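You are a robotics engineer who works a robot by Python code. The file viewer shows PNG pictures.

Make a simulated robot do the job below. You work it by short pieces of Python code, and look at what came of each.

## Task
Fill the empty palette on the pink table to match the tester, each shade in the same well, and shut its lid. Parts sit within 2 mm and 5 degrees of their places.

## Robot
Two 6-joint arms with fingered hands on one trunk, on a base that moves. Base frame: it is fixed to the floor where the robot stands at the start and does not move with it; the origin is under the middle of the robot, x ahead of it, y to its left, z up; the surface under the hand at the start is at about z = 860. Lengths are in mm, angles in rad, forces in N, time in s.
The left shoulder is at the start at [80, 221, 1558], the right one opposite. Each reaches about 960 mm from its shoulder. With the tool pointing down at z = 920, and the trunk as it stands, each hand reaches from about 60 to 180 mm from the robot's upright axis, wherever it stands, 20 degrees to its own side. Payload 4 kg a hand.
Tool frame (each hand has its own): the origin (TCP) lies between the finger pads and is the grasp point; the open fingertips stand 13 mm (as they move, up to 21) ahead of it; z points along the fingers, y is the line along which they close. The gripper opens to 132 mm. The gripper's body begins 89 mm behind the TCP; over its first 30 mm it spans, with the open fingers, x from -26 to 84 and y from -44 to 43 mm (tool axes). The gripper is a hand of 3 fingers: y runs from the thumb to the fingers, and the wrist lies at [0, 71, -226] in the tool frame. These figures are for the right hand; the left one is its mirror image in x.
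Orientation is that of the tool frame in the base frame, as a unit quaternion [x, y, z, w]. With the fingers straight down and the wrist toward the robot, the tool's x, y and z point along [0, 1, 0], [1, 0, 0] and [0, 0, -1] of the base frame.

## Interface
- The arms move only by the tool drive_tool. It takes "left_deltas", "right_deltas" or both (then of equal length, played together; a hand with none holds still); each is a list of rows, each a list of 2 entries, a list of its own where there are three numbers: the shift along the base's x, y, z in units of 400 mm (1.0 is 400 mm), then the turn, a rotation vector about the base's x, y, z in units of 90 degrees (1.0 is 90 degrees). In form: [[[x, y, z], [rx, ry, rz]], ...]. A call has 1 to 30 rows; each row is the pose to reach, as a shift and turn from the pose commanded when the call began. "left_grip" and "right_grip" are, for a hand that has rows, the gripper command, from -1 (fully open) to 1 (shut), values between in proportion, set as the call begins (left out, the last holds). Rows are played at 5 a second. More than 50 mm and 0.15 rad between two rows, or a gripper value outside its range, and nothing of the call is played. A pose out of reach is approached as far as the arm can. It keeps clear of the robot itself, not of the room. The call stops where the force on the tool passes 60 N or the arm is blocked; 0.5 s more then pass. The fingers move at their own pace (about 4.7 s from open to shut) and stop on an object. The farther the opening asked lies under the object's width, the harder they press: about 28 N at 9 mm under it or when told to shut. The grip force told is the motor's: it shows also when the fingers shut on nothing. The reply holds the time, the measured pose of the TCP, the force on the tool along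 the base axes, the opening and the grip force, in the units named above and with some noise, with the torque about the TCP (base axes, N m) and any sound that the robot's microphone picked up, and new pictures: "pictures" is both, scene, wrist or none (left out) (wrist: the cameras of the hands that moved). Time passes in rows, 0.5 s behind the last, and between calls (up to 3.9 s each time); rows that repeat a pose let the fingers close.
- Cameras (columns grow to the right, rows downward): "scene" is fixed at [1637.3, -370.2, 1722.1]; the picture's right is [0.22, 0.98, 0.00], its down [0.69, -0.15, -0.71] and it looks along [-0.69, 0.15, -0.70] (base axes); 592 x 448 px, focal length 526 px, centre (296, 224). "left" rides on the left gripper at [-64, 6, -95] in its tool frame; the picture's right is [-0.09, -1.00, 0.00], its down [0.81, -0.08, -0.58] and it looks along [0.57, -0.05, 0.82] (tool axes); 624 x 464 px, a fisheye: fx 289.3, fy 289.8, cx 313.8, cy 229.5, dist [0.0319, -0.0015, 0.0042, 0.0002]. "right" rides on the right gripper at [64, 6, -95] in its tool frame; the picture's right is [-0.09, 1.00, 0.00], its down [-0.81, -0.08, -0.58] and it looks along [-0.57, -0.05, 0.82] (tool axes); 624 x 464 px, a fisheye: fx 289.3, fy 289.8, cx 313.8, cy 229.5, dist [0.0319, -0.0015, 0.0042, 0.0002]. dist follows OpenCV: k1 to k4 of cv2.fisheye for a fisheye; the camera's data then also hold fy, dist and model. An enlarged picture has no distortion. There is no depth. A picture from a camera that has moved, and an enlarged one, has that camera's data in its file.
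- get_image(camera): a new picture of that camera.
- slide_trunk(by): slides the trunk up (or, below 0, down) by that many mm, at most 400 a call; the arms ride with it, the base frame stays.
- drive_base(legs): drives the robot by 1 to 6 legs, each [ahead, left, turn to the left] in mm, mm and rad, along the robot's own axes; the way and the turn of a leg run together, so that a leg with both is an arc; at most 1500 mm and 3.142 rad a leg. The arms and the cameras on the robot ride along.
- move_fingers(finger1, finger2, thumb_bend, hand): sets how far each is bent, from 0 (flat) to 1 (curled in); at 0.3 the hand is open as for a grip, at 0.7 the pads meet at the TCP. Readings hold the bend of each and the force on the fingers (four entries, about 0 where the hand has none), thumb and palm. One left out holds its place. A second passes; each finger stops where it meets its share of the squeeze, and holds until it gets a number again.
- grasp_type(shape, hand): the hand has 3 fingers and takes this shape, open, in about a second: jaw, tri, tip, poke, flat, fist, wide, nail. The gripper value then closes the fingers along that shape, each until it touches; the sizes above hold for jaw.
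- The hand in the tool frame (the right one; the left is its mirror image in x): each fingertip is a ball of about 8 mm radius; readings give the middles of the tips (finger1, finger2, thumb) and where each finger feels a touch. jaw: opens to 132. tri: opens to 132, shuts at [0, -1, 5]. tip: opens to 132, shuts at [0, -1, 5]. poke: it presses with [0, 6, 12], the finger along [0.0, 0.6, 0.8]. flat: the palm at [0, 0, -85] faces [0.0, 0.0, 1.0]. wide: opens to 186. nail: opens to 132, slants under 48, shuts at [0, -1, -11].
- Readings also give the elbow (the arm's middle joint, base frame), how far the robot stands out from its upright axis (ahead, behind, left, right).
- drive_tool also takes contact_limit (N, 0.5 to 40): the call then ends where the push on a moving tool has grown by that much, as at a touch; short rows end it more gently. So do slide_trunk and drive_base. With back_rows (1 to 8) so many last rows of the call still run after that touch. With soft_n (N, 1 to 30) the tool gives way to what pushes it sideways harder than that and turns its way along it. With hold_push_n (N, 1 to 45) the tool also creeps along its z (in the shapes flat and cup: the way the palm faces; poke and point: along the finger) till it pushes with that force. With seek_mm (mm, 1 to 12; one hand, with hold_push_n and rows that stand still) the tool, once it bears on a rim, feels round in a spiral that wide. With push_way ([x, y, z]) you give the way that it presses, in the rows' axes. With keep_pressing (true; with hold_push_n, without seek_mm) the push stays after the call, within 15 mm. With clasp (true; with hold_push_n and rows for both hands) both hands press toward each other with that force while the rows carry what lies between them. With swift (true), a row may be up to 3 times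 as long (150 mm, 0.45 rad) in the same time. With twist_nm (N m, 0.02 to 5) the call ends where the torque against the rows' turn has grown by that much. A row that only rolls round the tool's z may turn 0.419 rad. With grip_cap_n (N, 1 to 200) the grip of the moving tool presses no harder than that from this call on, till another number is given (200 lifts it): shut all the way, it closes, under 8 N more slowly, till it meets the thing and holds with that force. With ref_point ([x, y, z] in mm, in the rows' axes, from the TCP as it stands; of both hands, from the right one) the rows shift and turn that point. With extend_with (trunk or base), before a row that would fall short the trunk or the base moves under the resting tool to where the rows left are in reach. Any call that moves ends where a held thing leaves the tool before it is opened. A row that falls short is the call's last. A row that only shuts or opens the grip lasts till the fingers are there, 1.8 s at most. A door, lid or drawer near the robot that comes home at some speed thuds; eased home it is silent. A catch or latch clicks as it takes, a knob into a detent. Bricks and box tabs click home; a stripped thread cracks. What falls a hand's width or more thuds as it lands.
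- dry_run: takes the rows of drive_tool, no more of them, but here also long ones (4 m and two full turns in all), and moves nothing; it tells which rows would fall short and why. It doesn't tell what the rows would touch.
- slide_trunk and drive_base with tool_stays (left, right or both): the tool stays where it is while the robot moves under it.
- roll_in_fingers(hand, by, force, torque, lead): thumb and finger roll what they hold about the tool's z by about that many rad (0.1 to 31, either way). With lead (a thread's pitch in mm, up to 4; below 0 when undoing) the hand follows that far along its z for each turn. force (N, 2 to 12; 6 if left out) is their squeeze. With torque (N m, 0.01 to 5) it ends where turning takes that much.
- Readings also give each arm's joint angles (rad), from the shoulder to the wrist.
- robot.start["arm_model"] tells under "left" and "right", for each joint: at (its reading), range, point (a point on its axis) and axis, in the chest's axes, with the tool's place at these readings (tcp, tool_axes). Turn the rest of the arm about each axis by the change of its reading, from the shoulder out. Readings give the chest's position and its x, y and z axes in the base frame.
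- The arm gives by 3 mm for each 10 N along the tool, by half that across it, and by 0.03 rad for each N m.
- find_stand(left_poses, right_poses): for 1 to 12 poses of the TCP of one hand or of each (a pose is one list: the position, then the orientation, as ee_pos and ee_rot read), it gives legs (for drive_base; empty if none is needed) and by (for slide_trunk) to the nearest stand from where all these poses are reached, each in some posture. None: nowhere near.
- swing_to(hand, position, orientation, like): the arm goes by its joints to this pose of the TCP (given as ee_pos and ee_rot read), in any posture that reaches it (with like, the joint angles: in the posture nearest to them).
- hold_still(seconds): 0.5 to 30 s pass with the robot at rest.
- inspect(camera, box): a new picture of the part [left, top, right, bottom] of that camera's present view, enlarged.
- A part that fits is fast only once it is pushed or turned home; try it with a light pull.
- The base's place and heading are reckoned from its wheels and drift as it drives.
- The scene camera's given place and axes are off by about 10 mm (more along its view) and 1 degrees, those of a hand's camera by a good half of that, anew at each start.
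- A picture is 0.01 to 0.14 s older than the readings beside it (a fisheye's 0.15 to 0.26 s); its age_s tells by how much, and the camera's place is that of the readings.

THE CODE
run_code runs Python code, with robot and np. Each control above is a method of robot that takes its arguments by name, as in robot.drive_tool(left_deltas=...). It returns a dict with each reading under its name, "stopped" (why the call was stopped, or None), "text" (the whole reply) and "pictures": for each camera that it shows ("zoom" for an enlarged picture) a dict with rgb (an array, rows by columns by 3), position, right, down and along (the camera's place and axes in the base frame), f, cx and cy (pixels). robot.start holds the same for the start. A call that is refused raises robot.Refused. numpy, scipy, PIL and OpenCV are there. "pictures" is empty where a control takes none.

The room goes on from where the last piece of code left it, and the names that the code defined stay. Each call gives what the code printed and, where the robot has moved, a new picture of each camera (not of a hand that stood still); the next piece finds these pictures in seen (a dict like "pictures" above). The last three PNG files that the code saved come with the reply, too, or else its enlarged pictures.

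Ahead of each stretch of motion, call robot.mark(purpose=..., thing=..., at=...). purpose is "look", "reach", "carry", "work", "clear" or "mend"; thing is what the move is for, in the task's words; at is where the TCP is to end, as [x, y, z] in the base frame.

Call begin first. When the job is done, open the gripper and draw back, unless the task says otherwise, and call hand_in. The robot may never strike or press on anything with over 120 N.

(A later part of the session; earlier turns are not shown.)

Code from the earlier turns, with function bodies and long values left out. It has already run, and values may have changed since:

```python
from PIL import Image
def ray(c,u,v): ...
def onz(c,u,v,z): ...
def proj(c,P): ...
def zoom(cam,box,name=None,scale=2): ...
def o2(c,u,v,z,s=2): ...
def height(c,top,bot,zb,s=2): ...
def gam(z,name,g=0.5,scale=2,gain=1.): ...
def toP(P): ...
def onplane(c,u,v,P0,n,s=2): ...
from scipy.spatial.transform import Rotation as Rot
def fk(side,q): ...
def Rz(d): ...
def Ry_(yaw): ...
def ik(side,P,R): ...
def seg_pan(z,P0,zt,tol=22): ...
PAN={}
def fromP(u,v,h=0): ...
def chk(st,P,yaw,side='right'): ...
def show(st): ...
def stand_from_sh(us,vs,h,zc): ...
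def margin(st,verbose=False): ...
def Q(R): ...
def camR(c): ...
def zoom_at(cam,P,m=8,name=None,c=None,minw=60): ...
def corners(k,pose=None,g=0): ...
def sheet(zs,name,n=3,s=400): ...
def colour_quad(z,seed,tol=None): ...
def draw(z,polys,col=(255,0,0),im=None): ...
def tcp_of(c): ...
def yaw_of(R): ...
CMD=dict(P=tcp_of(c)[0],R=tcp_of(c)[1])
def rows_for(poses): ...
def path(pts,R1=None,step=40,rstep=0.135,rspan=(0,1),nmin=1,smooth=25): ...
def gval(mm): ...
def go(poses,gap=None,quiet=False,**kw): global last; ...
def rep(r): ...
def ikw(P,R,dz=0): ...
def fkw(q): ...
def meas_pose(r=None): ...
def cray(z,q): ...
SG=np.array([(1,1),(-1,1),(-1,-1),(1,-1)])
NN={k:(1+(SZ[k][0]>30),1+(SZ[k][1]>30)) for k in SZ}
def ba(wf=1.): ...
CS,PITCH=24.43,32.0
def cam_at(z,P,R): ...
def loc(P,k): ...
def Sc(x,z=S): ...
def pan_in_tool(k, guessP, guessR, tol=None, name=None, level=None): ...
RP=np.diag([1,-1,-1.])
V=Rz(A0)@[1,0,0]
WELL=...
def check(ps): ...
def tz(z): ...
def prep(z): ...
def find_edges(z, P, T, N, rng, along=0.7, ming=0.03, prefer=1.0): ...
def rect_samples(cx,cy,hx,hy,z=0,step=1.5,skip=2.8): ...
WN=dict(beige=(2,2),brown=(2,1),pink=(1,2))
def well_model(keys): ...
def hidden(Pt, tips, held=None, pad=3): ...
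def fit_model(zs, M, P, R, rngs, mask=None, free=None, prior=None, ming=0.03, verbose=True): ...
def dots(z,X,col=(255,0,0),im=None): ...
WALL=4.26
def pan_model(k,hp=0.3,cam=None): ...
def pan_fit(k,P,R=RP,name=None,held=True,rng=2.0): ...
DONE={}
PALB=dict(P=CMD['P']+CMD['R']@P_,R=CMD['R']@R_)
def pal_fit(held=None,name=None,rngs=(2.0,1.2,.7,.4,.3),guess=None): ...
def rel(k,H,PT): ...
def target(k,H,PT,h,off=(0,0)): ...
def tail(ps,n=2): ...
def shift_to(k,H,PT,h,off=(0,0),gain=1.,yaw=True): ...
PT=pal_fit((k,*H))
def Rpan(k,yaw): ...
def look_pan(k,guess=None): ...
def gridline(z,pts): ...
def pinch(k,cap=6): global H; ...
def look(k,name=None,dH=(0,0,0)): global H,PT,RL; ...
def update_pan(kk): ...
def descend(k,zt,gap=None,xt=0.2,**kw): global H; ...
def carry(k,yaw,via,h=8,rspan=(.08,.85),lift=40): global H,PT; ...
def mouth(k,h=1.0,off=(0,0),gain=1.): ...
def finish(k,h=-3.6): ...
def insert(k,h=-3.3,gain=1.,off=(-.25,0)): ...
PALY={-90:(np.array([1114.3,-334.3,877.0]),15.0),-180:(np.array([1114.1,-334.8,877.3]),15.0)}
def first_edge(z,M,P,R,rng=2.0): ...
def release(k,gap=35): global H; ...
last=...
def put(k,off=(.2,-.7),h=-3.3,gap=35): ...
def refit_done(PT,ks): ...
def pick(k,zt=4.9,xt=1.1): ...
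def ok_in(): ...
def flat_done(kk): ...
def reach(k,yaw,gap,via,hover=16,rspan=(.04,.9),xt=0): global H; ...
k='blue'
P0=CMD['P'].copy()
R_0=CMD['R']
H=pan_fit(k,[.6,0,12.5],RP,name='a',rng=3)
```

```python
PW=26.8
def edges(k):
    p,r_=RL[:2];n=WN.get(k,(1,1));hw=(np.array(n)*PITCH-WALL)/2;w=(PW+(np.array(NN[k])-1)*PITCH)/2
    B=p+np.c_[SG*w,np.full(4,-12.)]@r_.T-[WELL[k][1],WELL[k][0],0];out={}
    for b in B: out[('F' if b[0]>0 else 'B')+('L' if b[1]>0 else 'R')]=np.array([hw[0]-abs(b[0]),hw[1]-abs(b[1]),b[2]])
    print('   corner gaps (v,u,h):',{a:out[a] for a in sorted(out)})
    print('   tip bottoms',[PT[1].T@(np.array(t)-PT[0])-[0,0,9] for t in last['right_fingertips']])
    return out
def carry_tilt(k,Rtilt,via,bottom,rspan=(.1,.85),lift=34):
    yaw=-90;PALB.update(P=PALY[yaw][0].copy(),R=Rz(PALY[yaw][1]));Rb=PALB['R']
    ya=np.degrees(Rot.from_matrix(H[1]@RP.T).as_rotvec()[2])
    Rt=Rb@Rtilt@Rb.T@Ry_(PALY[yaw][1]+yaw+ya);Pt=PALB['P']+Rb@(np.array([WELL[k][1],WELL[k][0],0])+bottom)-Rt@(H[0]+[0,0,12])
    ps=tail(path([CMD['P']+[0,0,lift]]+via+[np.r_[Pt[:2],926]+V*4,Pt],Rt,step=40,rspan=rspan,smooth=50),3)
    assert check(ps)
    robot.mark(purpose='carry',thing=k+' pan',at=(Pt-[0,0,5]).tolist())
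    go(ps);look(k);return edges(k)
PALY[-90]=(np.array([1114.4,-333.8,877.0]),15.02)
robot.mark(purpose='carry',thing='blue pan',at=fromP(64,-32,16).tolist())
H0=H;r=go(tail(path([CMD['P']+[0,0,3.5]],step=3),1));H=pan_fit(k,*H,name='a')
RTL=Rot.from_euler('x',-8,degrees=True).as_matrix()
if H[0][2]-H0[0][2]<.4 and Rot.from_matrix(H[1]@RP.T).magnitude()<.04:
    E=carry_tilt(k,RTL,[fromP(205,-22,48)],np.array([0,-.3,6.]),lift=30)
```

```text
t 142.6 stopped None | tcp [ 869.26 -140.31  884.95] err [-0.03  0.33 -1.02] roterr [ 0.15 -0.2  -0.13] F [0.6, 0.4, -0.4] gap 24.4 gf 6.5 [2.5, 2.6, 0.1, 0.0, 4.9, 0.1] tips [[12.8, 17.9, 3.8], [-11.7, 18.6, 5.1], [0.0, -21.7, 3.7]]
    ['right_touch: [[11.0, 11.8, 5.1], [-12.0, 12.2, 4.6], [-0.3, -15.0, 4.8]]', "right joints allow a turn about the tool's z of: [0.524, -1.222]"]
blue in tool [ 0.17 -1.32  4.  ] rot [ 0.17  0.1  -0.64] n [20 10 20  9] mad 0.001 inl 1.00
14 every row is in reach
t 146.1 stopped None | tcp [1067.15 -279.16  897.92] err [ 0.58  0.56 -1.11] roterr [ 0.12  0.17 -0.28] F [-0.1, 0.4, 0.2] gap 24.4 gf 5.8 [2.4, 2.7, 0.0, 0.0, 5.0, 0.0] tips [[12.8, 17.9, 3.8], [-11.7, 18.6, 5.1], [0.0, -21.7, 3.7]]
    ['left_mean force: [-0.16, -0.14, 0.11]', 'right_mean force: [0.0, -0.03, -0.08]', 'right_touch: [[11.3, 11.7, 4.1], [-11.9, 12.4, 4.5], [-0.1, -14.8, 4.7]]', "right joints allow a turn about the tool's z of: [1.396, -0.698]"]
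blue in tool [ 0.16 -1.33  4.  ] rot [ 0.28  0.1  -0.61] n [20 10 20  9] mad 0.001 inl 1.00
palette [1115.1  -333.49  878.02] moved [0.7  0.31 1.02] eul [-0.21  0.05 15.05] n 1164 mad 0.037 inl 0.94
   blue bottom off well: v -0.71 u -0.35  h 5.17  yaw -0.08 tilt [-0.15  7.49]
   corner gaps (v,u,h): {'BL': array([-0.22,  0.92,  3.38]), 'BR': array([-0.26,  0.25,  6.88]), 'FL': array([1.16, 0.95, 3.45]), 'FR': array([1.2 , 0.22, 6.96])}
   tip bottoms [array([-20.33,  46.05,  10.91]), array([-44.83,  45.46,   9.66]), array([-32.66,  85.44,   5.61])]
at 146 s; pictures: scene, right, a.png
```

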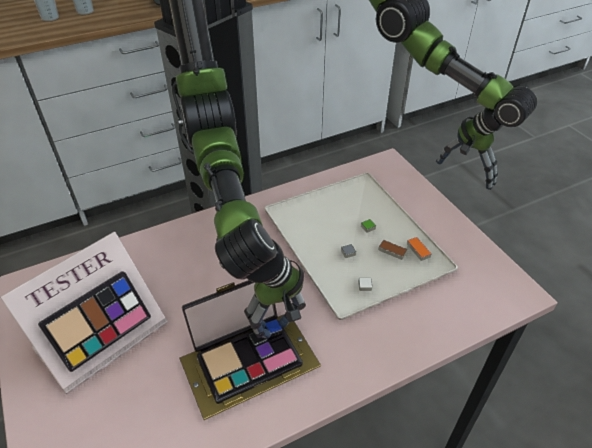

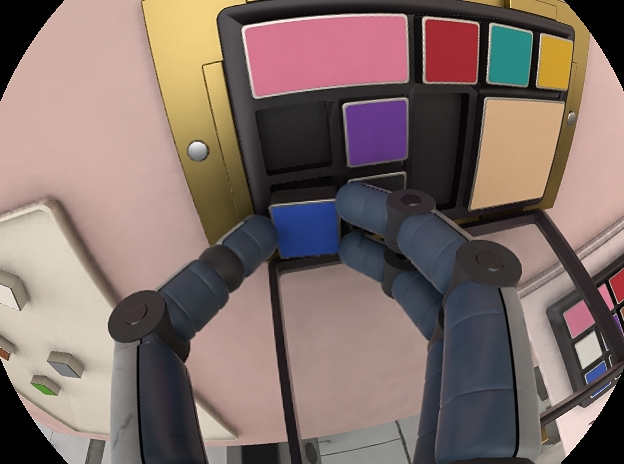

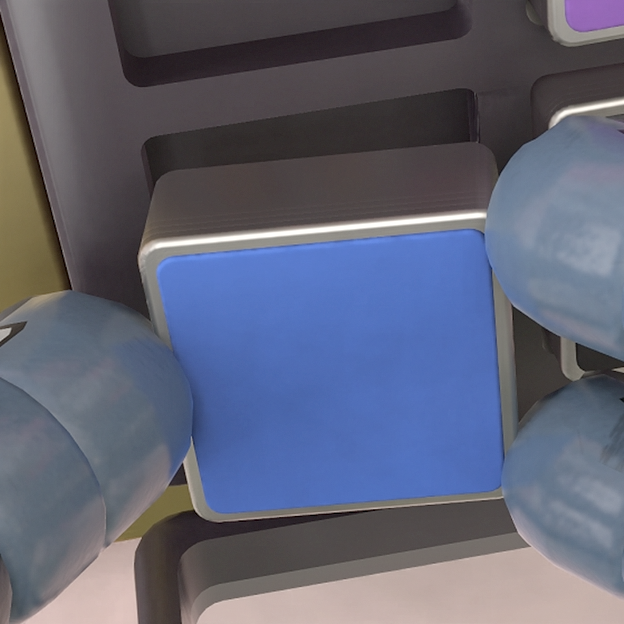

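```python
mouth(k,h=2.6,off=(0,-.3));E=edges(k)
```

```text
t 146.9 stopped None | tcp [1066.46 -278.44  894.71] err [-0.78  1.06 -1.75] roterr [ 0.11  0.16 -0.32] F [-0.6, -0.6, -0.4] gap 24.4 gf 6.2 [2.5, 2.7, 0.0, 0.0, 4.9, 0.1] tips [[12.8, 17.9, 3.8], [-11.7, 18.6, 5.1], [0.0, -21.7, 3.7]]
    ['right_touch: [[11.2, 12.4, 5.5], [-12.0, 12.1, 5.2], [-0.2, -15.0, 4.4]]', "right joints allow a turn about the tool's z of: [1.396, -0.873]"]
blue in tool [ 0.16 -1.33  4.  ] rot [ 0.28  0.1  -0.61] n [20 10 20  9] mad 0.001 inl 1.00
palette [1115.83 -334.1   877.28] moved [ 0.74 -0.61 -0.74] eul [-0.22 -0.   15.07] n 1153 mad 0.034 inl 0.94
   blue bottom off well: v -0.53 u 0.49  h 3.39  yaw -0.08 tilt [-0.09  7.49]
   corner gaps (v,u,h): {'BL': array([-0.04,  0.08,  1.61]), 'BR': array([-0.08,  1.09,  5.11]), 'FL': array([0.98, 0.11, 1.66]), 'FR': array([1.02, 1.06, 5.16])}
   tip bottoms [array([-20.14,  46.88,   9.11]), array([-44.65,  46.3 ,   7.88]), array([-32.46,  86.28,   3.82])]
at 147 s; pictures: scene, a.png
```

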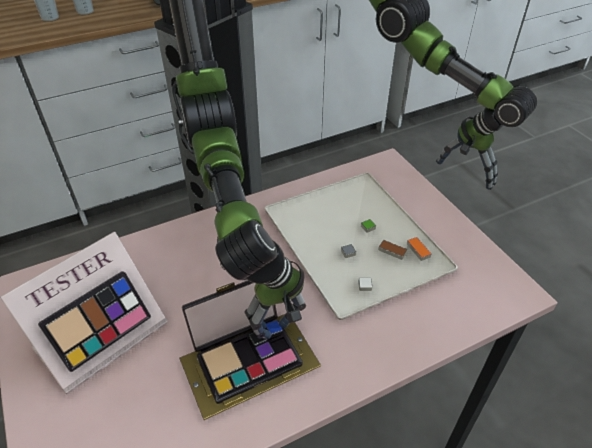

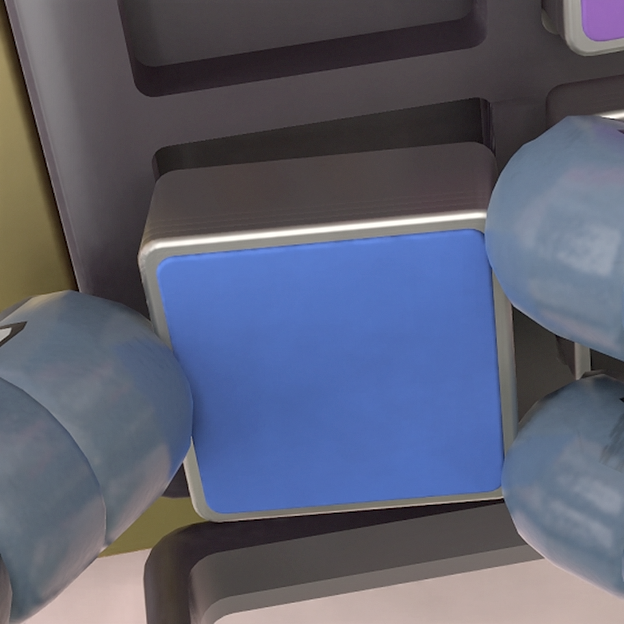

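```python
def dip(k,h,off):
    h0=RL[2][2];Pt,Rt=shift_to(k,H,PT,h0,yaw=False,off=off)
    go([(Pt+[0,0,(h-h0)*f],Rt) for f in (.1,.25,.5,.75,.93,.99,1)],contact_limit=2);look(k);return edges(k)
E=dip(k,0.8,(-.1,-.1))
```

```text
t 148.5 stopped None | tcp [1068.11 -280.21  892.75] err [ 0.3  -0.25 -1.13] roterr [ 0.08  0.28 -0.2 ] F [-0.1, -0.2, -0.1] gap 24.4 gf 5.6 [2.3, 2.7, 0.1, 0.0, 5.0, 0.0] tips [[12.8, 17.9, 3.8], [-11.7, 18.6, 5.1], [0.0, -21.7, 3.7]]
    ['right_touch: [[11.4, 12.2, 5.7], [-12.9, 11.5, 5.6], [0.0, -15.3, 5.3]]', "right joints allow a turn about the tool's z of: [1.396, -0.873]"]
blue in tool [ 0.16 -1.33  4.  ] rot [ 0.29  0.1  -0.6 ] n [20 10 20  9] mad 0.001 inl 1.00
palette [1115.18 -333.19  876.94] moved [-0.65  0.91 -0.34] eul [-0.19  0.06 15.08] n 1141 mad 0.034 inl 0.95
   blue bottom off well: v 0.30 u -1.13  h 1.07  yaw -0.10 tilt [-0.15  7.5 ]
   corner gaps (v,u,h): {'BL': array([ 0.79,  1.7 , -0.72]), 'BR': array([ 0.75, -0.53,  2.79]), 'FL': array([ 0.15,  1.73, -0.64]), 'FR': array([ 0.19, -0.56,  2.87])}
   tip bottoms [array([-19.33,  45.26,   6.82]), array([-43.84,  44.69,   5.56]), array([-31.64,  84.66,   1.5 ])]
at 149 s; pictures: scene, a.png
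```

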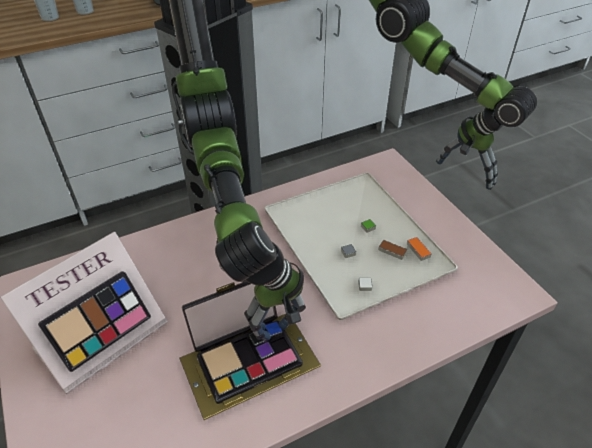

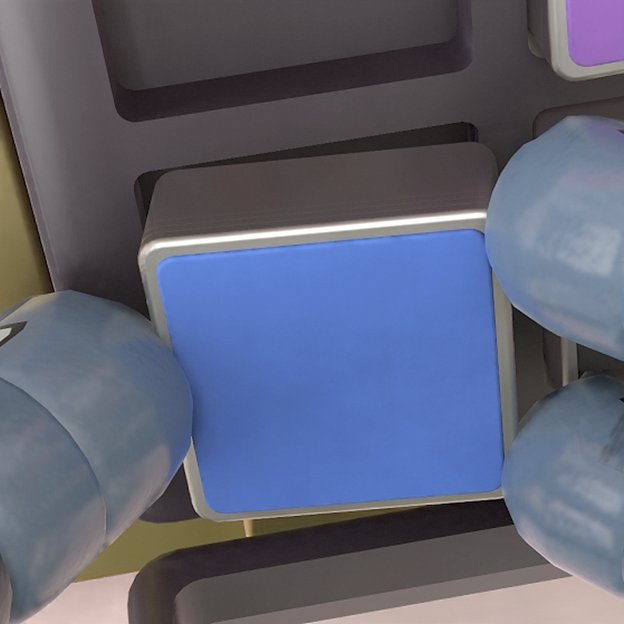

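```python
def nudge(k,h,off):
    Pt,Rt=shift_to(k,H,PT,h,yaw=False,off=off);P0=CMD['P']
    go([(P0+(Pt-P0)*f,Rt) for f in (.4,.8,.97,1)],contact_limit=2);look(k);return edges(k)
E=nudge(k,0.6,(.15,.2))
```

```text
t 149.7 stopped None | tcp [1067.49 -279.09  893.29] err [ 0.17 -0.38 -0.11] roterr [ 0.13  0.24 -0.14] F [-0.3, 0.6, 0.3] gap 24.4 gf 5.4 [2.4, 2.6, 0.1, 0.0, 4.9, 0.0] tips [[12.8, 17.9, 3.8], [-11.7, 18.6, 5.1], [0.0, -21.7, 3.7]]
    ['right_touch: [[10.8, 11.6, 5.0], [-11.9, 11.8, 4.4], [-0.2, -15.5, 4.8]]', "right joints allow a turn about the tool's z of: [1.396, -0.873]"]
blue in tool [ 0.16 -1.33  4.  ] rot [ 0.28  0.1  -0.61] n [20 10 20  9] mad 0.001 inl 1.00
palette [1115.15 -333.09  876.7 ] moved [-0.04  0.1  -0.24] eul [-0.15  0.06 15.06] n 1152 mad 0.032 inl 0.95
   blue bottom off well: v 0.13 u 0.08  h 0.79  yaw -0.08 tilt [-0.15  7.54]
   corner gaps (v,u,h): {'BL': array([ 0.62,  0.5 , -1.01]), 'BR': array([0.59, 0.68, 2.52]), 'FL': array([ 0.32,  0.52, -0.94]), 'FR': array([0.35, 0.65, 2.59])}
   tip bottoms [array([-19.49,  46.49,   6.55]), array([-43.99,  45.9 ,   5.29]), array([-31.81,  85.88,   1.21])]
at 150 s; pictures: scene, a.png
```

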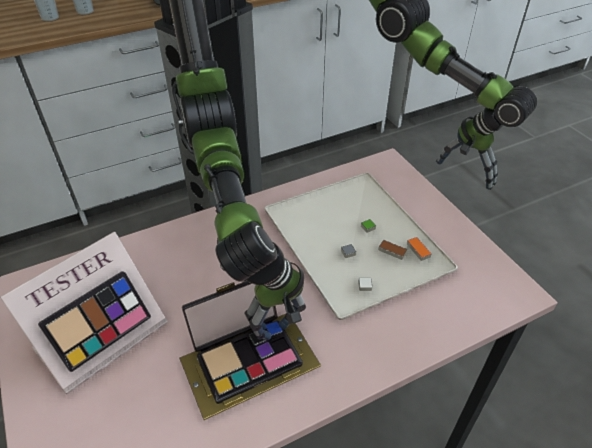

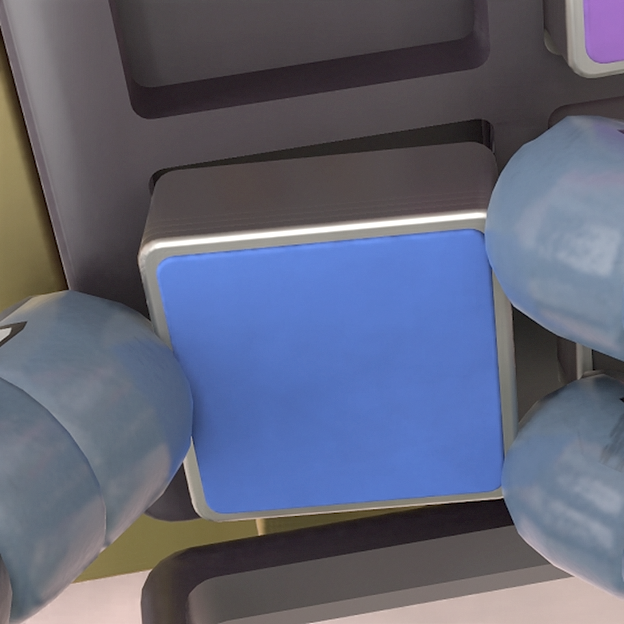

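```python
def release(k,gap=35):
    global H
    robot.mark(purpose='clear',thing=k+' pan',at=CMD['P'].tolist())
    go([(CMD['P'],CMD['R'])],gap=gap+(NN[k][1]-1)*PITCH)
    H=(PT[0]+PT[1]@np.array([WELL[k][1],WELL[k][0],6.]),PT[1]@Rz(round(Rot.from_matrix(RL[1]).as_euler('zyx',degrees=True)[0]/90)*90))
    look(k)
    if RL[2][2]<-5.6 and abs(RL[2][:2]).max()<1.2: DONE[k]=RL[:2];flat_done(k);print('SEATED',k)
release(k,31.5)
```

```text
t 150.8 stopped None | tcp [1067.04 -278.38  892.87] err [-0.28  0.34 -0.53] roterr [-0.02  0.26 -0.19] F [0.4, 0.5, 0.3] gap 32.6 gf 0.0 [0.0, 0.0, 0.1, 0.0, 0.0, 0.1] tips [[11.9, 23.1, 5.2], [-12.2, 23.0, 5.2], [0.3, -24.8, 3.7]]
    ['left_mean force: [-0.07, 0.07, -0.19]', 'right_mean force: [0.17, 0.11, -0.11]', "right joints allow a turn about the tool's z of: [1.396, -0.873]"]
blue in tool [ 0.02  0.28 10.67] rot [ 7.9   0.36 -0.65] n [20 20 20 20] mad 0.001 inl 1.00
palette [1115.42 -333.82  877.11] moved [ 0.27 -0.73  0.41] eul [-0.13  0.07 15.06] n 1130 mad 0.035 inl 0.95
   blue bottom off well: v -0.02 u -0.06  h -6.14  yaw -0.00 tilt [-0.48 -0.03]
SEATED blue
at 151 s; pictures: scene, right, a.png
```

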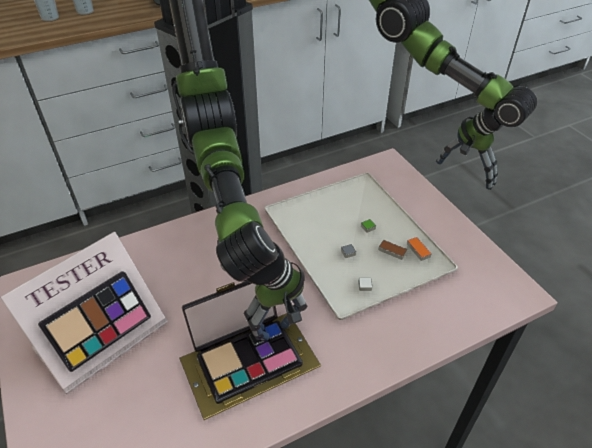

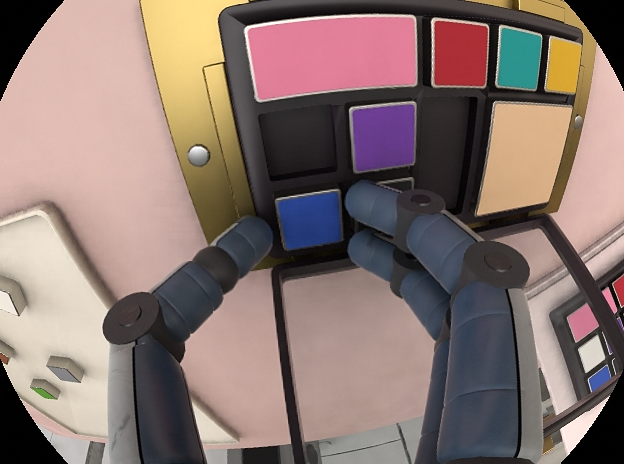

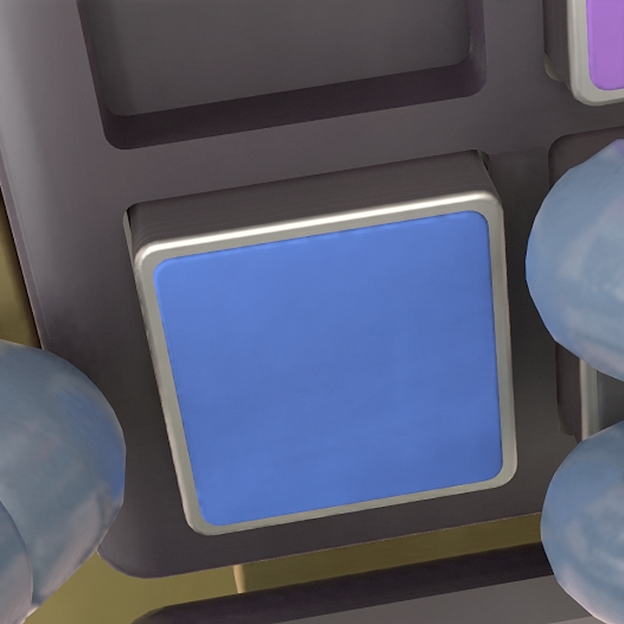

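```python
k='white';reach(k,PAN[k][3]-180,37,[fromP(180,-22,46)],rspan=(.15,.92))
```

```text
11 every row is in reach
t 153.8 stopped None | tcp [988.11 -66.65 896.33] err [-0.53  1.02 -0.97] roterr [ 0.2   0.15 -0.31] F [0.7, 0.0, -0.4] gap 36.3 gf 0.0 [0.0, 0.0, 0.1, 0.0, 0.1, 0.0] tips [[12.3, 25.9, 4.7], [-12.2, 26.1, 5.8], [0.3, -27.0, 4.7]]
    ["right joints allow a turn about the tool's z of: [0.698, -1.571]"]
white in tool [ 0.32  1.02 20.12] rot [-0.03  0.33 -0.03] n [20 20 20 20] mad 0.003 inl 1.00
at 154 s; pictures: scene, right, a.png
```

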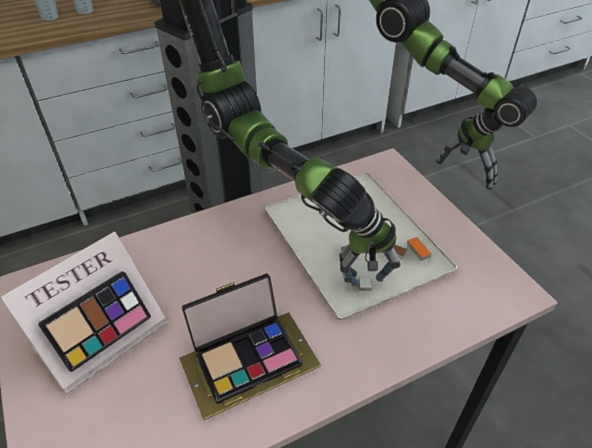

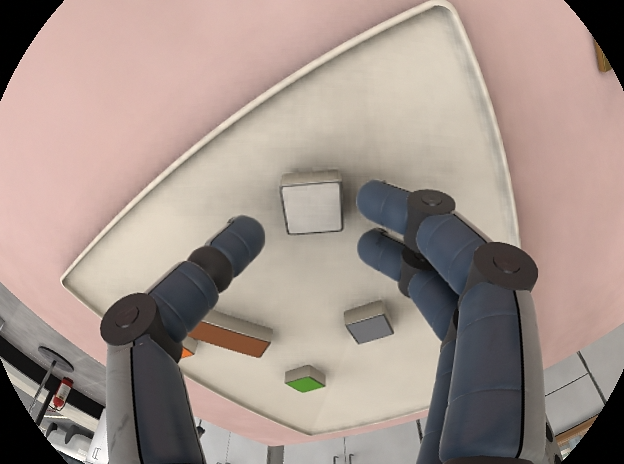

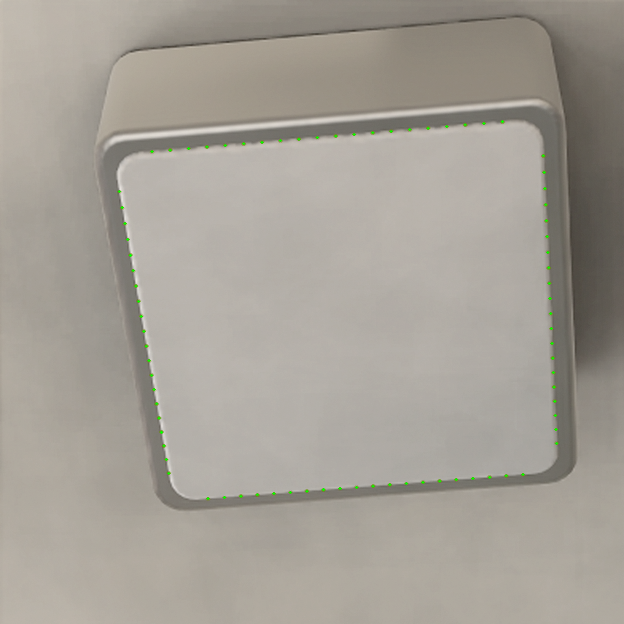

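```python
def good_grip():
    t=last['right_touch'];return min(last['right_finger forces'][:2])>1.8 and H[0][2]<4.4 and abs(last['right_mean force'][2])<.5 and max(x[2] for x in t)<6.2
descend(k,4.4,xt=1.0)
if 3.0<H[0][2]<4.65 and abs(H[0][0])<1.05:
    pinch(k)
    if good_grip(): Hw=H;E=carry_tilt(k,RTL,[fromP(190,2,48)],np.array([.3,-.3,6.]),lift=32)
```

```text
t 154.8 stopped None | tcp [987.84 -67.89 879.99] err [ 0.11  0.84 -1.58] roterr [ 0.19  0.03 -0.38] F [0.6, -0.7, 0.6] gap 36.3 gf 0.1 [0.0, 0.0, 0.1, 0.1, 0.0, 0.1] tips [[12.3, 25.9, 4.7], [-12.2, 26.1, 5.8], [0.3, -27.0, 4.7]]
    ["right joints allow a turn about the tool's z of: [0.698, -5.236]"]
white in tool [-0.28 -0.28  4.15] rot [0.06 0.16 0.03] n [20 20 20 20] mad 0.004 inl 1.00
t 155.9 stopped None | tcp [987.96 -67.91 879.88] err [ 0.22  0.82 -1.69] roterr [ 0.18  0.02 -0.38] F [0.5, 0.1, -1.1] gap 23.7 gf 6.1 [2.1, 2.8, 0.0, 0.0, 4.8, 0.0] tips [[11.8, 20.4, 4.6], [-11.8, 19.2, 4.9], [-0.5, -20.8, 5.0]]
    ['left_mean force: [0.01, 0.16, 0.02]', 'right_mean force: [-0.15, 0.09, 0.01]', 'right_touch: [[11.6, 13.5, 5.1], [-10.8, 13.0, 4.9], [-0.1, -13.8, 5.4]]', "right joints allow a turn about the tool's z of: [0.698, -5.236]"]
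white in tool [-0.38 -0.24  4.02] rot [-0.23  0.12  1.14] n [20 10 20 11] mad 0.005 inl 0.98
12 every row is in reach
t 159.3 stopped None | tcp [1098.28 -270.95  897.52] err [ 0.25 -0.78 -1.38] roterr [ 0.33 -0.   -0.49] F [0.6, 0.3, 0.1] gap 23.7 gf 6.2 [2.6, 3.2, 0.0, 0.0, 5.6, 0.0] tips [[11.8, 20.4, 4.6], [-11.8, 19.2, 4.9], [0.3, -19.7, 4.7]]
    ['right_touch: [[12.3, 13.5, 4.5], [-11.0, 13.3, 5.5], [-0.1, -14.2, 5.4]]', "right joints allow a turn about the tool's z of: [1.396, -0.873]"]
white in tool [-0.22 -0.09  3.64] rot [ 0.05 -0.63  1.  ] n [20  7 20 11] mad 0.003 inl 1.00
palette [1115.27 -333.04  878.1 ] moved [0.87 0.76 1.1 ] eul [-0.42  0.38 15.29] n 766 mad 0.039 inl 0.96
   white bottom off well: v -0.44 u -0.93  h 5.76  yaw -0.18 tilt [0.29 7.51]
   corner gaps (v,u,h): {'BL': array([0.07, 1.46, 4.07]), 'BR': array([-0.02, -0.29,  7.58]), 'FL': array([0.87, 1.57, 3.94]), 'FR': array([ 0.96, -0.4 ,  7.46])}
   tip bottoms [array([11.94, 44.39, 10.46]), array([-11.67,  45.18,   9.91]), array([-0.14, 83.95,  5.02])]
at 159 s; pictures: scene, right, a.png
```

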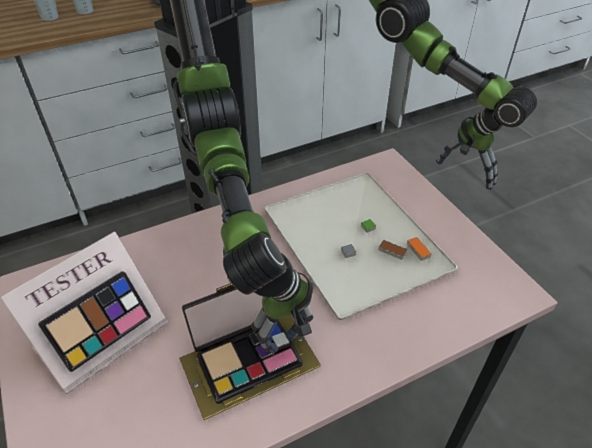

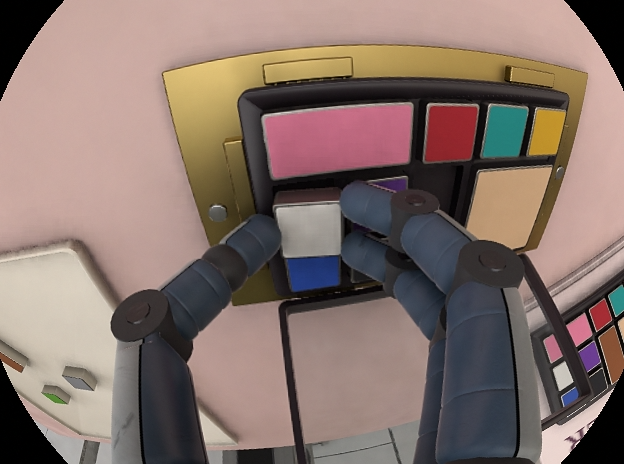

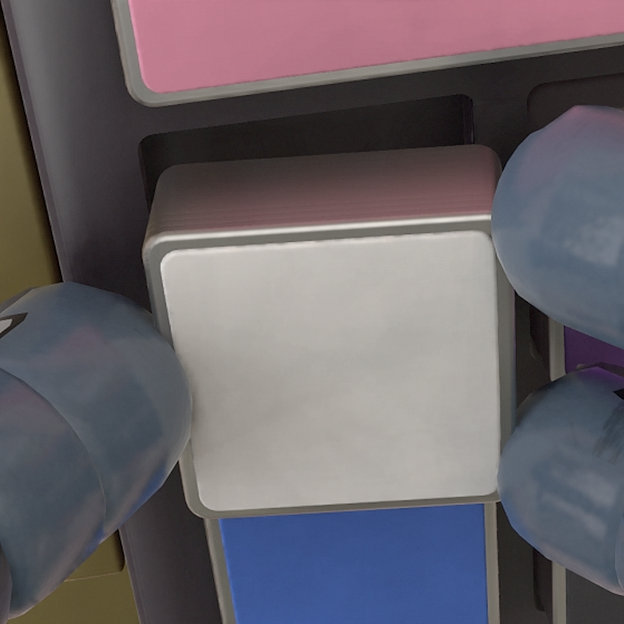

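```python
mouth(k,h=2.2,off=(.2,-.85));E=edges(k)
```

```text
t 160.1 stopped None | tcp [1098.16 -270.26  893.64] err [-0.46 -0.31 -1.7 ] roterr [ 0.31  0.01 -0.5 ] F [-0.3, 1.0, 1.1] gap 23.7 gf 6.2 [2.6, 3.2, 0.0, 0.1, 5.7, 0.1] tips [[11.8, 20.4, 4.6], [-11.8, 19.2, 4.9], [0.3, -19.7, 4.7]]
    ['right_touch: [[12.0, 14.3, 5.0], [-11.3, 13.3, 4.5], [0.1, -13.8, 5.1]]', "right joints allow a turn about the tool's z of: [1.396, -0.873]"]
white in tool [-0.18 -0.08  3.57] rot [ 0.07 -0.57  1.03] n [20  7 20 10] mad 0.003 inl 1.00
palette [1115.68 -333.57  876.79] moved [ 0.41 -0.53 -1.31] eul [-0.38  0.4  15.28] n 761 mad 0.033 inl 0.96
   white bottom off well: v -0.03 u -0.24  h 3.53  yaw -0.19 tilt [0.21 7.53]
   corner gaps (v,u,h): {'BL': array([0.49, 0.77, 1.81]), 'BR': array([0.4 , 0.4 , 5.33]), 'FL': array([0.45, 0.87, 1.72]), 'FR': array([0.54, 0.3 , 5.25])}
   tip bottoms [array([12.3 , 45.09,  8.18]), array([-11.31,  45.88,   7.62]), array([ 0.22, 84.64,  2.71])]
at 160 s; pictures: scene, right, a.png
```

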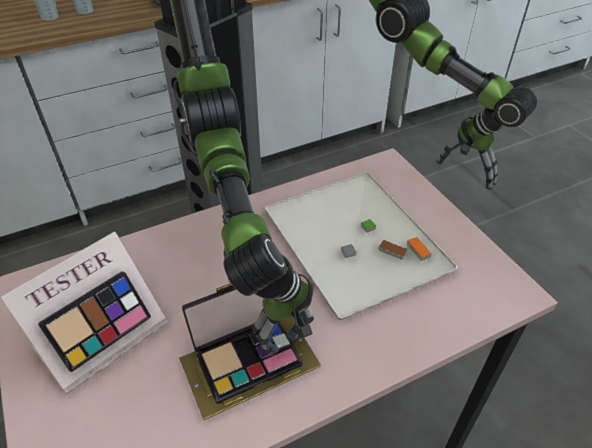

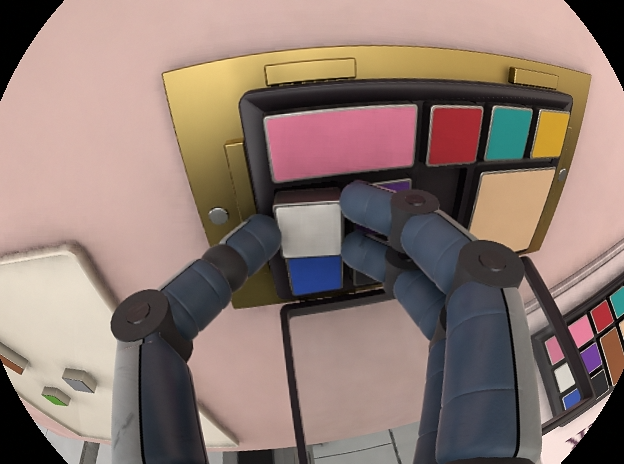

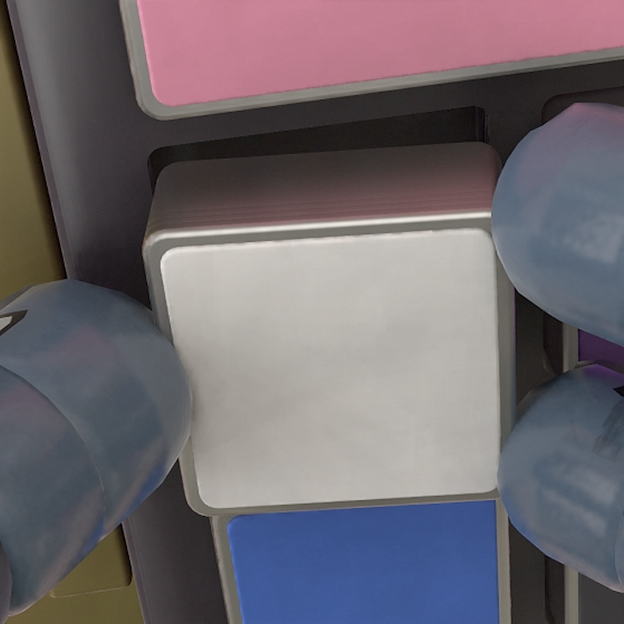

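```python
def clear_to_drop(E): return min(e[2] for e in E.values())<-.3 and min(min(e[0],e[1]) for e in E.values() if e[2]>0)>.1 and min(e[1] for n_,e in E.items() if n_[1]=='R')>.3
E=dip(k,0.7,(-.15,.15))
if clear_to_drop(E): release(k,31.5)
```

```text
t 161.7 stopped None | tcp [1099.25 -270.35  891.89] err [ 0.86 -0.73 -0.61] roterr [ 0.25  0.03 -0.43] F [0.6, -0.4, 0.2] gap 23.9 gf 5.6 [3.0, 3.0, 0.0, 0.1, 5.9, 0.0] tips [[11.8, 20.4, 4.6], [-11.8, 19.2, 4.9], [0.3, -21.1, 3.9]]
    ['right_touch: [[11.1, 13.6, 4.9], [-10.8, 13.0, 5.1], [-0.6, -14.0, 5.0]]', "right joints allow a turn about the tool's z of: [1.396, -0.698]"]
white in tool [-0.21 -0.32  3.52] rot [-0.4  -0.02  0.75] n [20 11 20 11] mad 0.004 inl 1.00
palette [1115.34 -333.37  876.77] moved [-0.34  0.2  -0.02] eul [-0.22  0.57 15.27] n 759 mad 0.043 inl 0.94
   white bottom off well: v 0.21 u 0.04  h 0.57  yaw 0.07 tilt [-0.51  8.16]
   corner gaps (v,u,h): {'BL': array([ 0.67,  0.6 , -1.45]), 'BR': array([0.7 , 0.61, 2.36]), 'FL': array([ 0.27,  0.54, -1.22]), 'FR': array([0.24, 0.68, 2.6 ])}
   tip bottoms [array([12.42, 45.26,  5.28]), array([-11.19,  46.04,   4.65]), array([ 0.32, 86.29,  0.26])]
t 162.7 stopped None | tcp [1098.74 -269.97  891.8 ] err [ 0.35 -0.36 -0.7 ] roterr [ 0.23  0.03 -0.43] F [-1.2, -0.1, 0.3] gap 30.9 gf 0.0 [0.2, 0.3, 0.0, 0.0, 0.0, 0.0] tips [[12.2, 22.8, 5.0], [-12.4, 22.5, 5.2], [0.2, -24.7, 4.0]]
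    ['left_mean force: [-0.03, 0.1, -0.12]', 'right_mean force: [-0.21, 0.37, 0.27]', "right joints allow a turn about the tool's z of: [1.396, -0.698]"]
white in tool [-0.56  1.17 10.81] rot [7.78 0.14 0.92] n [20 20 20 20] mad 0.009 inl 1.00
palette [1115.9  -334.16  876.55] moved [ 0.56 -0.79 -0.22] eul [-0.2   0.12 15.28] n 753 mad 0.035 inl 0.91
   white bottom off well: v -0.41 u 0.19  h -6.37  yaw -0.03 tilt [-0.16  0.02]
SEATED white
at 163 s; pictures: scene, right, a.png
```

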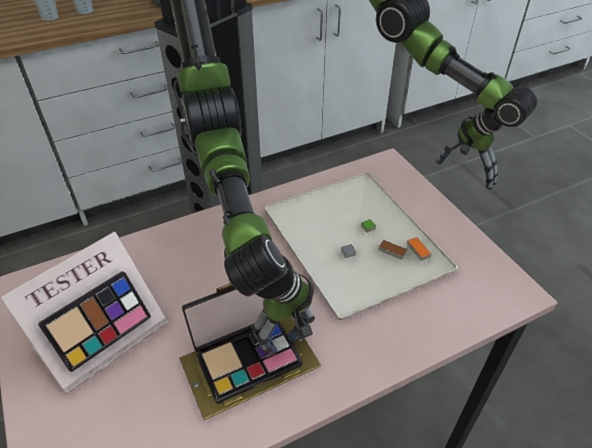

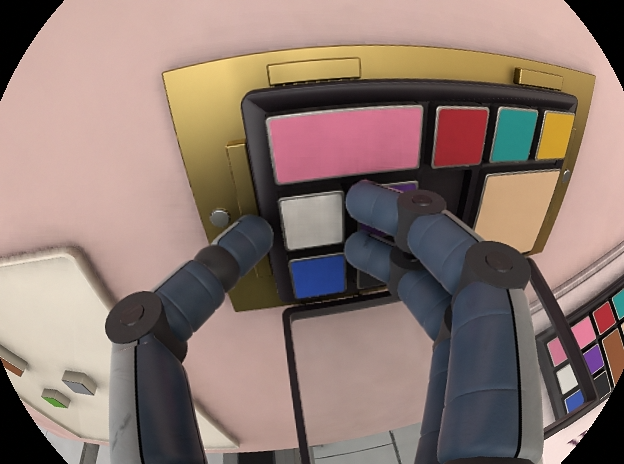

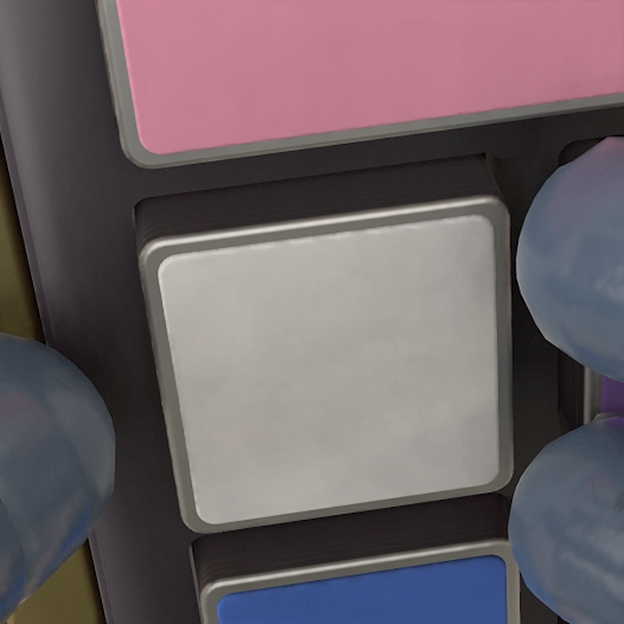

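```python
k='brown';PAN[k][:2]+=[1.2,-.3];reach(k,PAN[k][3]-90,37,[fromP(190,-2,46)],rspan=(.2,.95),xt=13.5)
```

```text
15 every row is in reach
t 166.6 stopped None | tcp [896.98  10.7  896.04] err [ 0.18 -0.83 -1.51] roterr [ 0.03  0.2  -0.44] F [-0.2, -0.7, 0.2] gap 37.3 gf 0.0 [0.1, 0.0, 0.0, 0.1, 0.0, 0.1] tips [[11.7, 26.6, 5.0], [-11.9, 26.2, 5.4], [-0.3, -27.1, 3.3]]
    ['left_mean force: [-0.12, 0.13, -0.05]', 'right_mean force: [-0.06, -0.24, -0.43]', "right joints allow a turn about the tool's z of: [1.396, -0.524]"]
brown in tool [14.19  0.06 19.79] rot [-0.05  0.12 -0.45] n [20 52 20 52] mad 0.006 inl 1.00
at 167 s; pictures: scene, right, a.png
```

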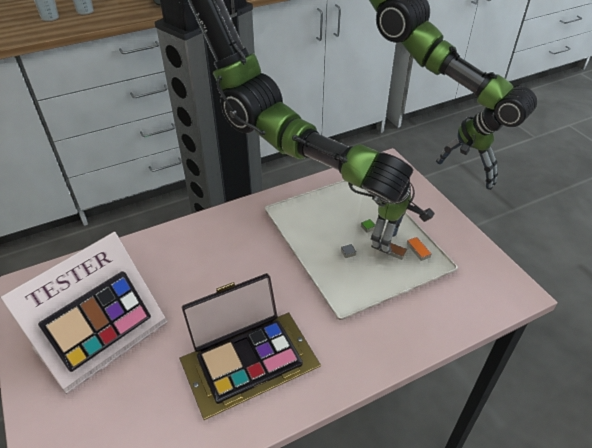

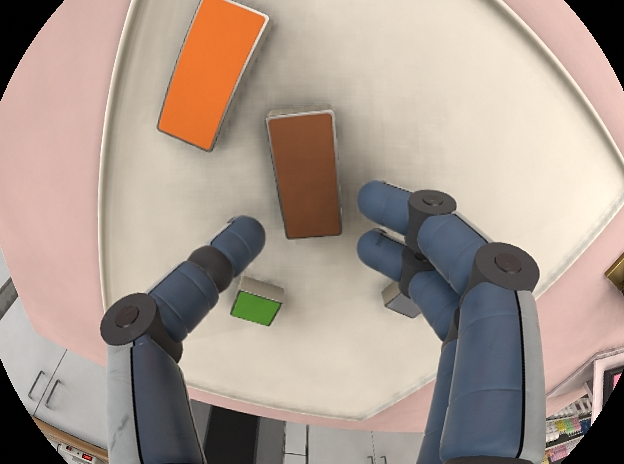

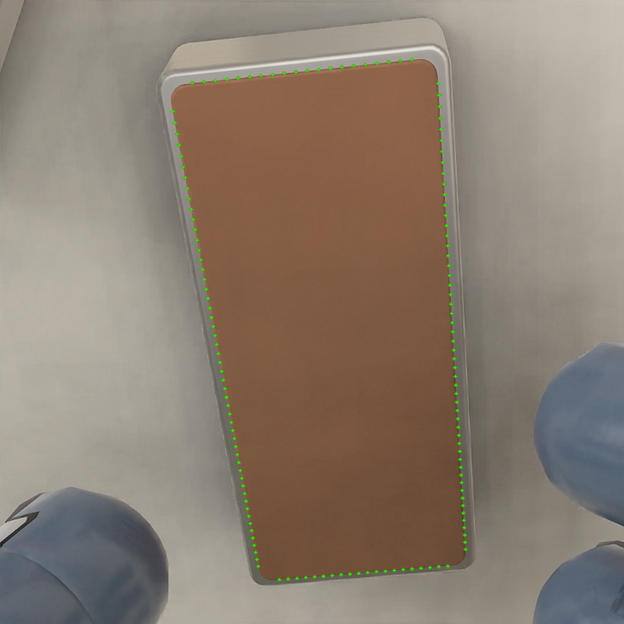

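```python
def descend(k,zt,gap=None,xt=0.2,**kw):
    global H
    Rt=CMD['R'];Pt=CMD['P']+CMD['R']@H[0]-Rt@np.array([xt,-0.2,zt])
    r=go(tail(path([Pt],Rt,step=10),3),gap=gap,**kw)
    H=pan_fit(k,[xt-.5,-.2,zt],RP,name='a',rng=2.5)
descend(k,4.3,xt=14.8)
RTF=Rot.from_euler('y',9,degrees=True).as_matrix()
if 3.0<H[0][2]<4.65 and H[0][0]<16:
    pinch(k)
    if good_grip(): E=carry_tilt(k,RTF,[fromP(200,-12,50)],np.array([0,0,8.5]),lift=34)
```

```text
t 167.7 stopped None | tcp [898.33   9.43 881.9 ] err [ 1.76 -1.48 -0.17] roterr [ 0.02  0.13 -0.39] F [-0.3, -0.3, -0.9] gap 37.3 gf 0.1 [0.0, 0.0, 0.0, 0.1, 0.0, 0.0] tips [[11.7, 26.6, 5.0], [-11.9, 26.2, 5.4], [-0.3, -27.1, 3.3]]
    ["right joints allow a turn about the tool's z of: [1.396, -0.698]"]
brown in tool [13.92 -1.33  4.26] rot [ 0.02  0.2  -0.42] n [20 52 20 52] mad 0.005 inl 1.00
t 168.9 stopped None | tcp [898.02   9.4  881.71] err [ 1.44 -1.5  -0.35] roterr [ 0.01  0.15 -0.37] F [-0.6, -0.3, 0.6] gap 24.4 gf 6.0 [2.5, 2.1, 0.0, 0.0, 4.3, 0.1] tips [[11.7, 18.8, 5.3], [-12.3, 19.8, 5.0], [0.3, -20.4, 4.1]]
    ['left_mean force: [-0.03, -0.2, 0.26]', 'right_mean force: [0.28, 0.36, 0.06]', 'right_touch: [[11.6, 12.8, 5.1], [-11.4, 13.9, 4.5], [0.4, -14.2, 5.8]]', "right joints allow a turn about the tool's z of: [1.396, -0.698]"]
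brown in tool [14.2  -0.97  4.06] rot [-0.25  0.53 -1.86] n [20 40 20 34] mad 0.005 inl 1.00
18 every row is in reach
t 173.4 stopped None | tcp [1089.52 -340.72  900.44] err [ 1.58  0.71 -3.14] roterr [ 0.12  0.11 -0.41] F [-0.4, -0.4, -0.6] gap 24.1 gf 5.6 [2.6, 2.1, 0.0, 0.0, 4.6, 0.0] tips [[11.7, 18.8, 5.3], [-12.3, 19.8, 5.0], [0.3, -20.4, 4.1]]
    ['right_touch: [[10.5, 13.1, 6.0], [-11.4, 14.8, 5.9], [0.4, -13.8, 6.3]]', "right joints allow a turn about the tool's z of: [1.571, -0.349]"]
brown in tool [14.2  -0.7   4.34] rot [ 0.19 -0.11 -1.81] n [20 40 20 32] mad 0.004 inl 1.00
palette [1114.37 -332.84  877.96] moved [-0.03  0.96  0.96] eul [ 0.04  0.04 15.2 ] n 1102 mad 0.049 inl 0.74
   brown bottom off well: v -0.30 u -1.11  h 7.26  yaw -0.26 tilt [ 9.03 -0.17]
   corner gaps (v,u,h): {'BL': array([ 0.6 ,  1.46, 11.93]), 'BR': array([ 0.48, -0.52, 11.87]), 'FL': array([1.08, 1.7 , 2.66]), 'FR': array([ 1.2 , -0.76,  2.6 ])}
   tip bottoms [array([-17.71, -20.54,   9.67]), array([-41.39, -20.69,  13.71]), array([-27.4 ,  19.04,  12.4 ])]
at 173 s; pictures: scene, right, a.png
```

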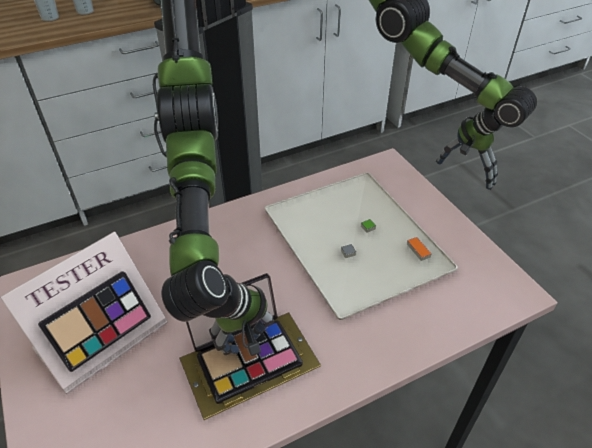

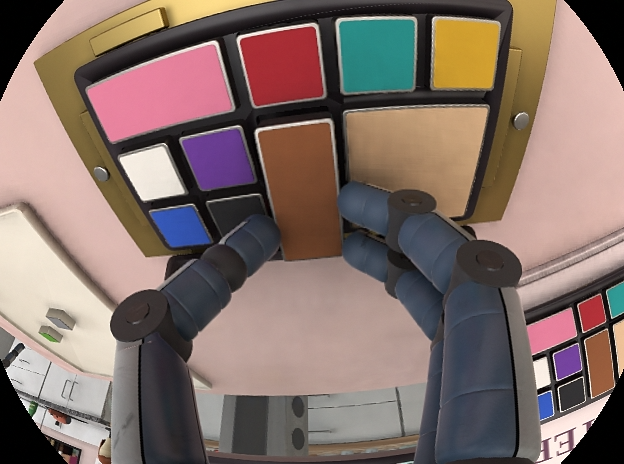

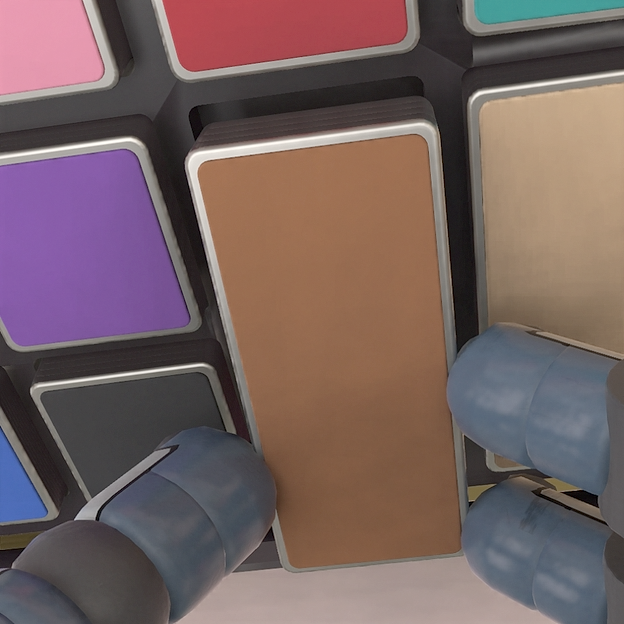

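```python
o_=refit_done(PT,['pink','red','teal','yellow','purple','white','blue','beige'])
for kk,(p,r_) in o_.items(): print(kk,Rot.from_matrix(DONE[kk][1]).as_euler('zyx',degrees=True)[0].round(2),Rot.from_matrix(r_).as_euler('zyx',degrees=True))
zz=tz(zoom('right',[235,92,350,170]));Mw=well_model(['brown']);X=PT[0]+Mw[:,:3]@PT[1].T
o,g,ok=find_edges(zz,X,Mw[:,3:6]@PT[1].T,Mw[:,6:9]@PT[1].T,.6)
for sd in (0,1,3): s_=(Mw[:,9]==sd)&ok&(Mw[:,0]>6);print(sd,o[s_])
Image.fromarray(dots(zz,X)).resize((1000,1000)).save('a.png')
```

```text
pink in tool [ 60.38 -51.35   9.81] rot [ 7.4   7.53 87.6 ] n [20 52 20 52] mad 0.018 inl 0.99
    was [ 0.07 -0.01  6.  ] now [ 0.1  -0.17  6.23] at z=6: [ 0.06 -0.03  6.  ] z=5.7: [0.   0.15 5.7 ]
red in tool [61.74 -3.08  9.97] rot [ 7.26  7.23 87.8 ] n [20 20 20 20] mad 0.001 inl 1.00
    was [-0.29 -0.46  6.  ] now [-0.27 -0.46  6.14] at z=6: [-0.3  -0.44  6.  ] z=5.7: [-0.36 -0.41  5.7 ]
teal in tool [63.27 28.36  9.85] rot [ 7.32  6.86 88.68] n [20 20 20 20] mad 0.001 inl 1.00
    was [ 0.12 -0.09  6.  ] now [0.15 0.07 6.2 ] at z=6: [0.12 0.03 6.  ] z=5.7: [ 0.06 -0.04  5.7 ]
yellow in tool [64.6  60.12  9.82] rot [ 7.3   7.03 87.38] n [20 20 20 20] mad 0.003 inl 1.00
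    was [0.28 0.19 6.  ] now [0.36 0.28 6.22] at z=6: [0.32 0.16 6.  ] z=5.7: [ 0.26 -0.    5.7 ]
purple in tool [ 29.44 -33.94  15.31] rot [ 0.03  9.14 -2.21] n [20 20 20 20] mad 0.001 inl 1.00
    was [0.09 0.12 6.  ] now [ 0.09 -0.47  5.71] at z=6: [ 0.25 -0.6   6.  ] z=5.7: [ 0.09 -0.47  5.7 ]
white in tool [ 27.57 -67.03  15.89] rot [-0.14  9.08 -2.11] n [20 20 20 20] mad 0.005 inl 1.00
    was [-0.2   0.23  6.  ] now [-0.68  0.67  5.24] at z=6: [-0.28  0.08  6.  ] z=5.7: [-0.44  0.31  5.7 ]
blue in tool [ -3.71 -65.07  20.48] rot [ 0.08  9.23 -2.08] n [20 20  1 13] mad 0.001 inl 1.00
    was [-0.03 -0.06  6.  ] now [-0.35 -0.19  5.59] at z=6: [ 0.  -0.5  6. ] z=5.7: [-0.25 -0.27  5.7 ]
beige in tool [16.24 45.95 17.77] rot [ 0.28  9.06 -1.99] n [52 26  1 47] mad 0.007 inl 1.00
    was [-0.05  0.34  6.  ] now [-0.13  0.16  5.81] at z=6: [0.01 0.24 6.  ] z=5.7: [-0.2   0.12  5.7 ]
pink -89.8 [-89.83  -0.59  -0.26]
red -90.18 [-90.04  -0.31  -0.16]
teal -90.98 [-90.92  -0.09   0.04]
yellow -89.68 [-89.62  -0.22   0.02]
purple 1.22 [ 0.19 -0.18 -0.14]
white -0.03 [ 0.1  -0.11 -0.32]
blue -0.0 [ 0.06 -0.27 -0.1 ]
beige -0.01 [-0.05 -0.1   0.1 ]
0 [0.06 0.06 0.05 0.05 0.05 0.05 0.05 0.04 0.04 0.04 0.04 0.04 0.03 0.04 0.03]
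1 [ 0.47  0.46 -0.08 -0.09]
3 [-0.19  0.48  0.1   0.08]
at 173 s; pictures: a.png
```

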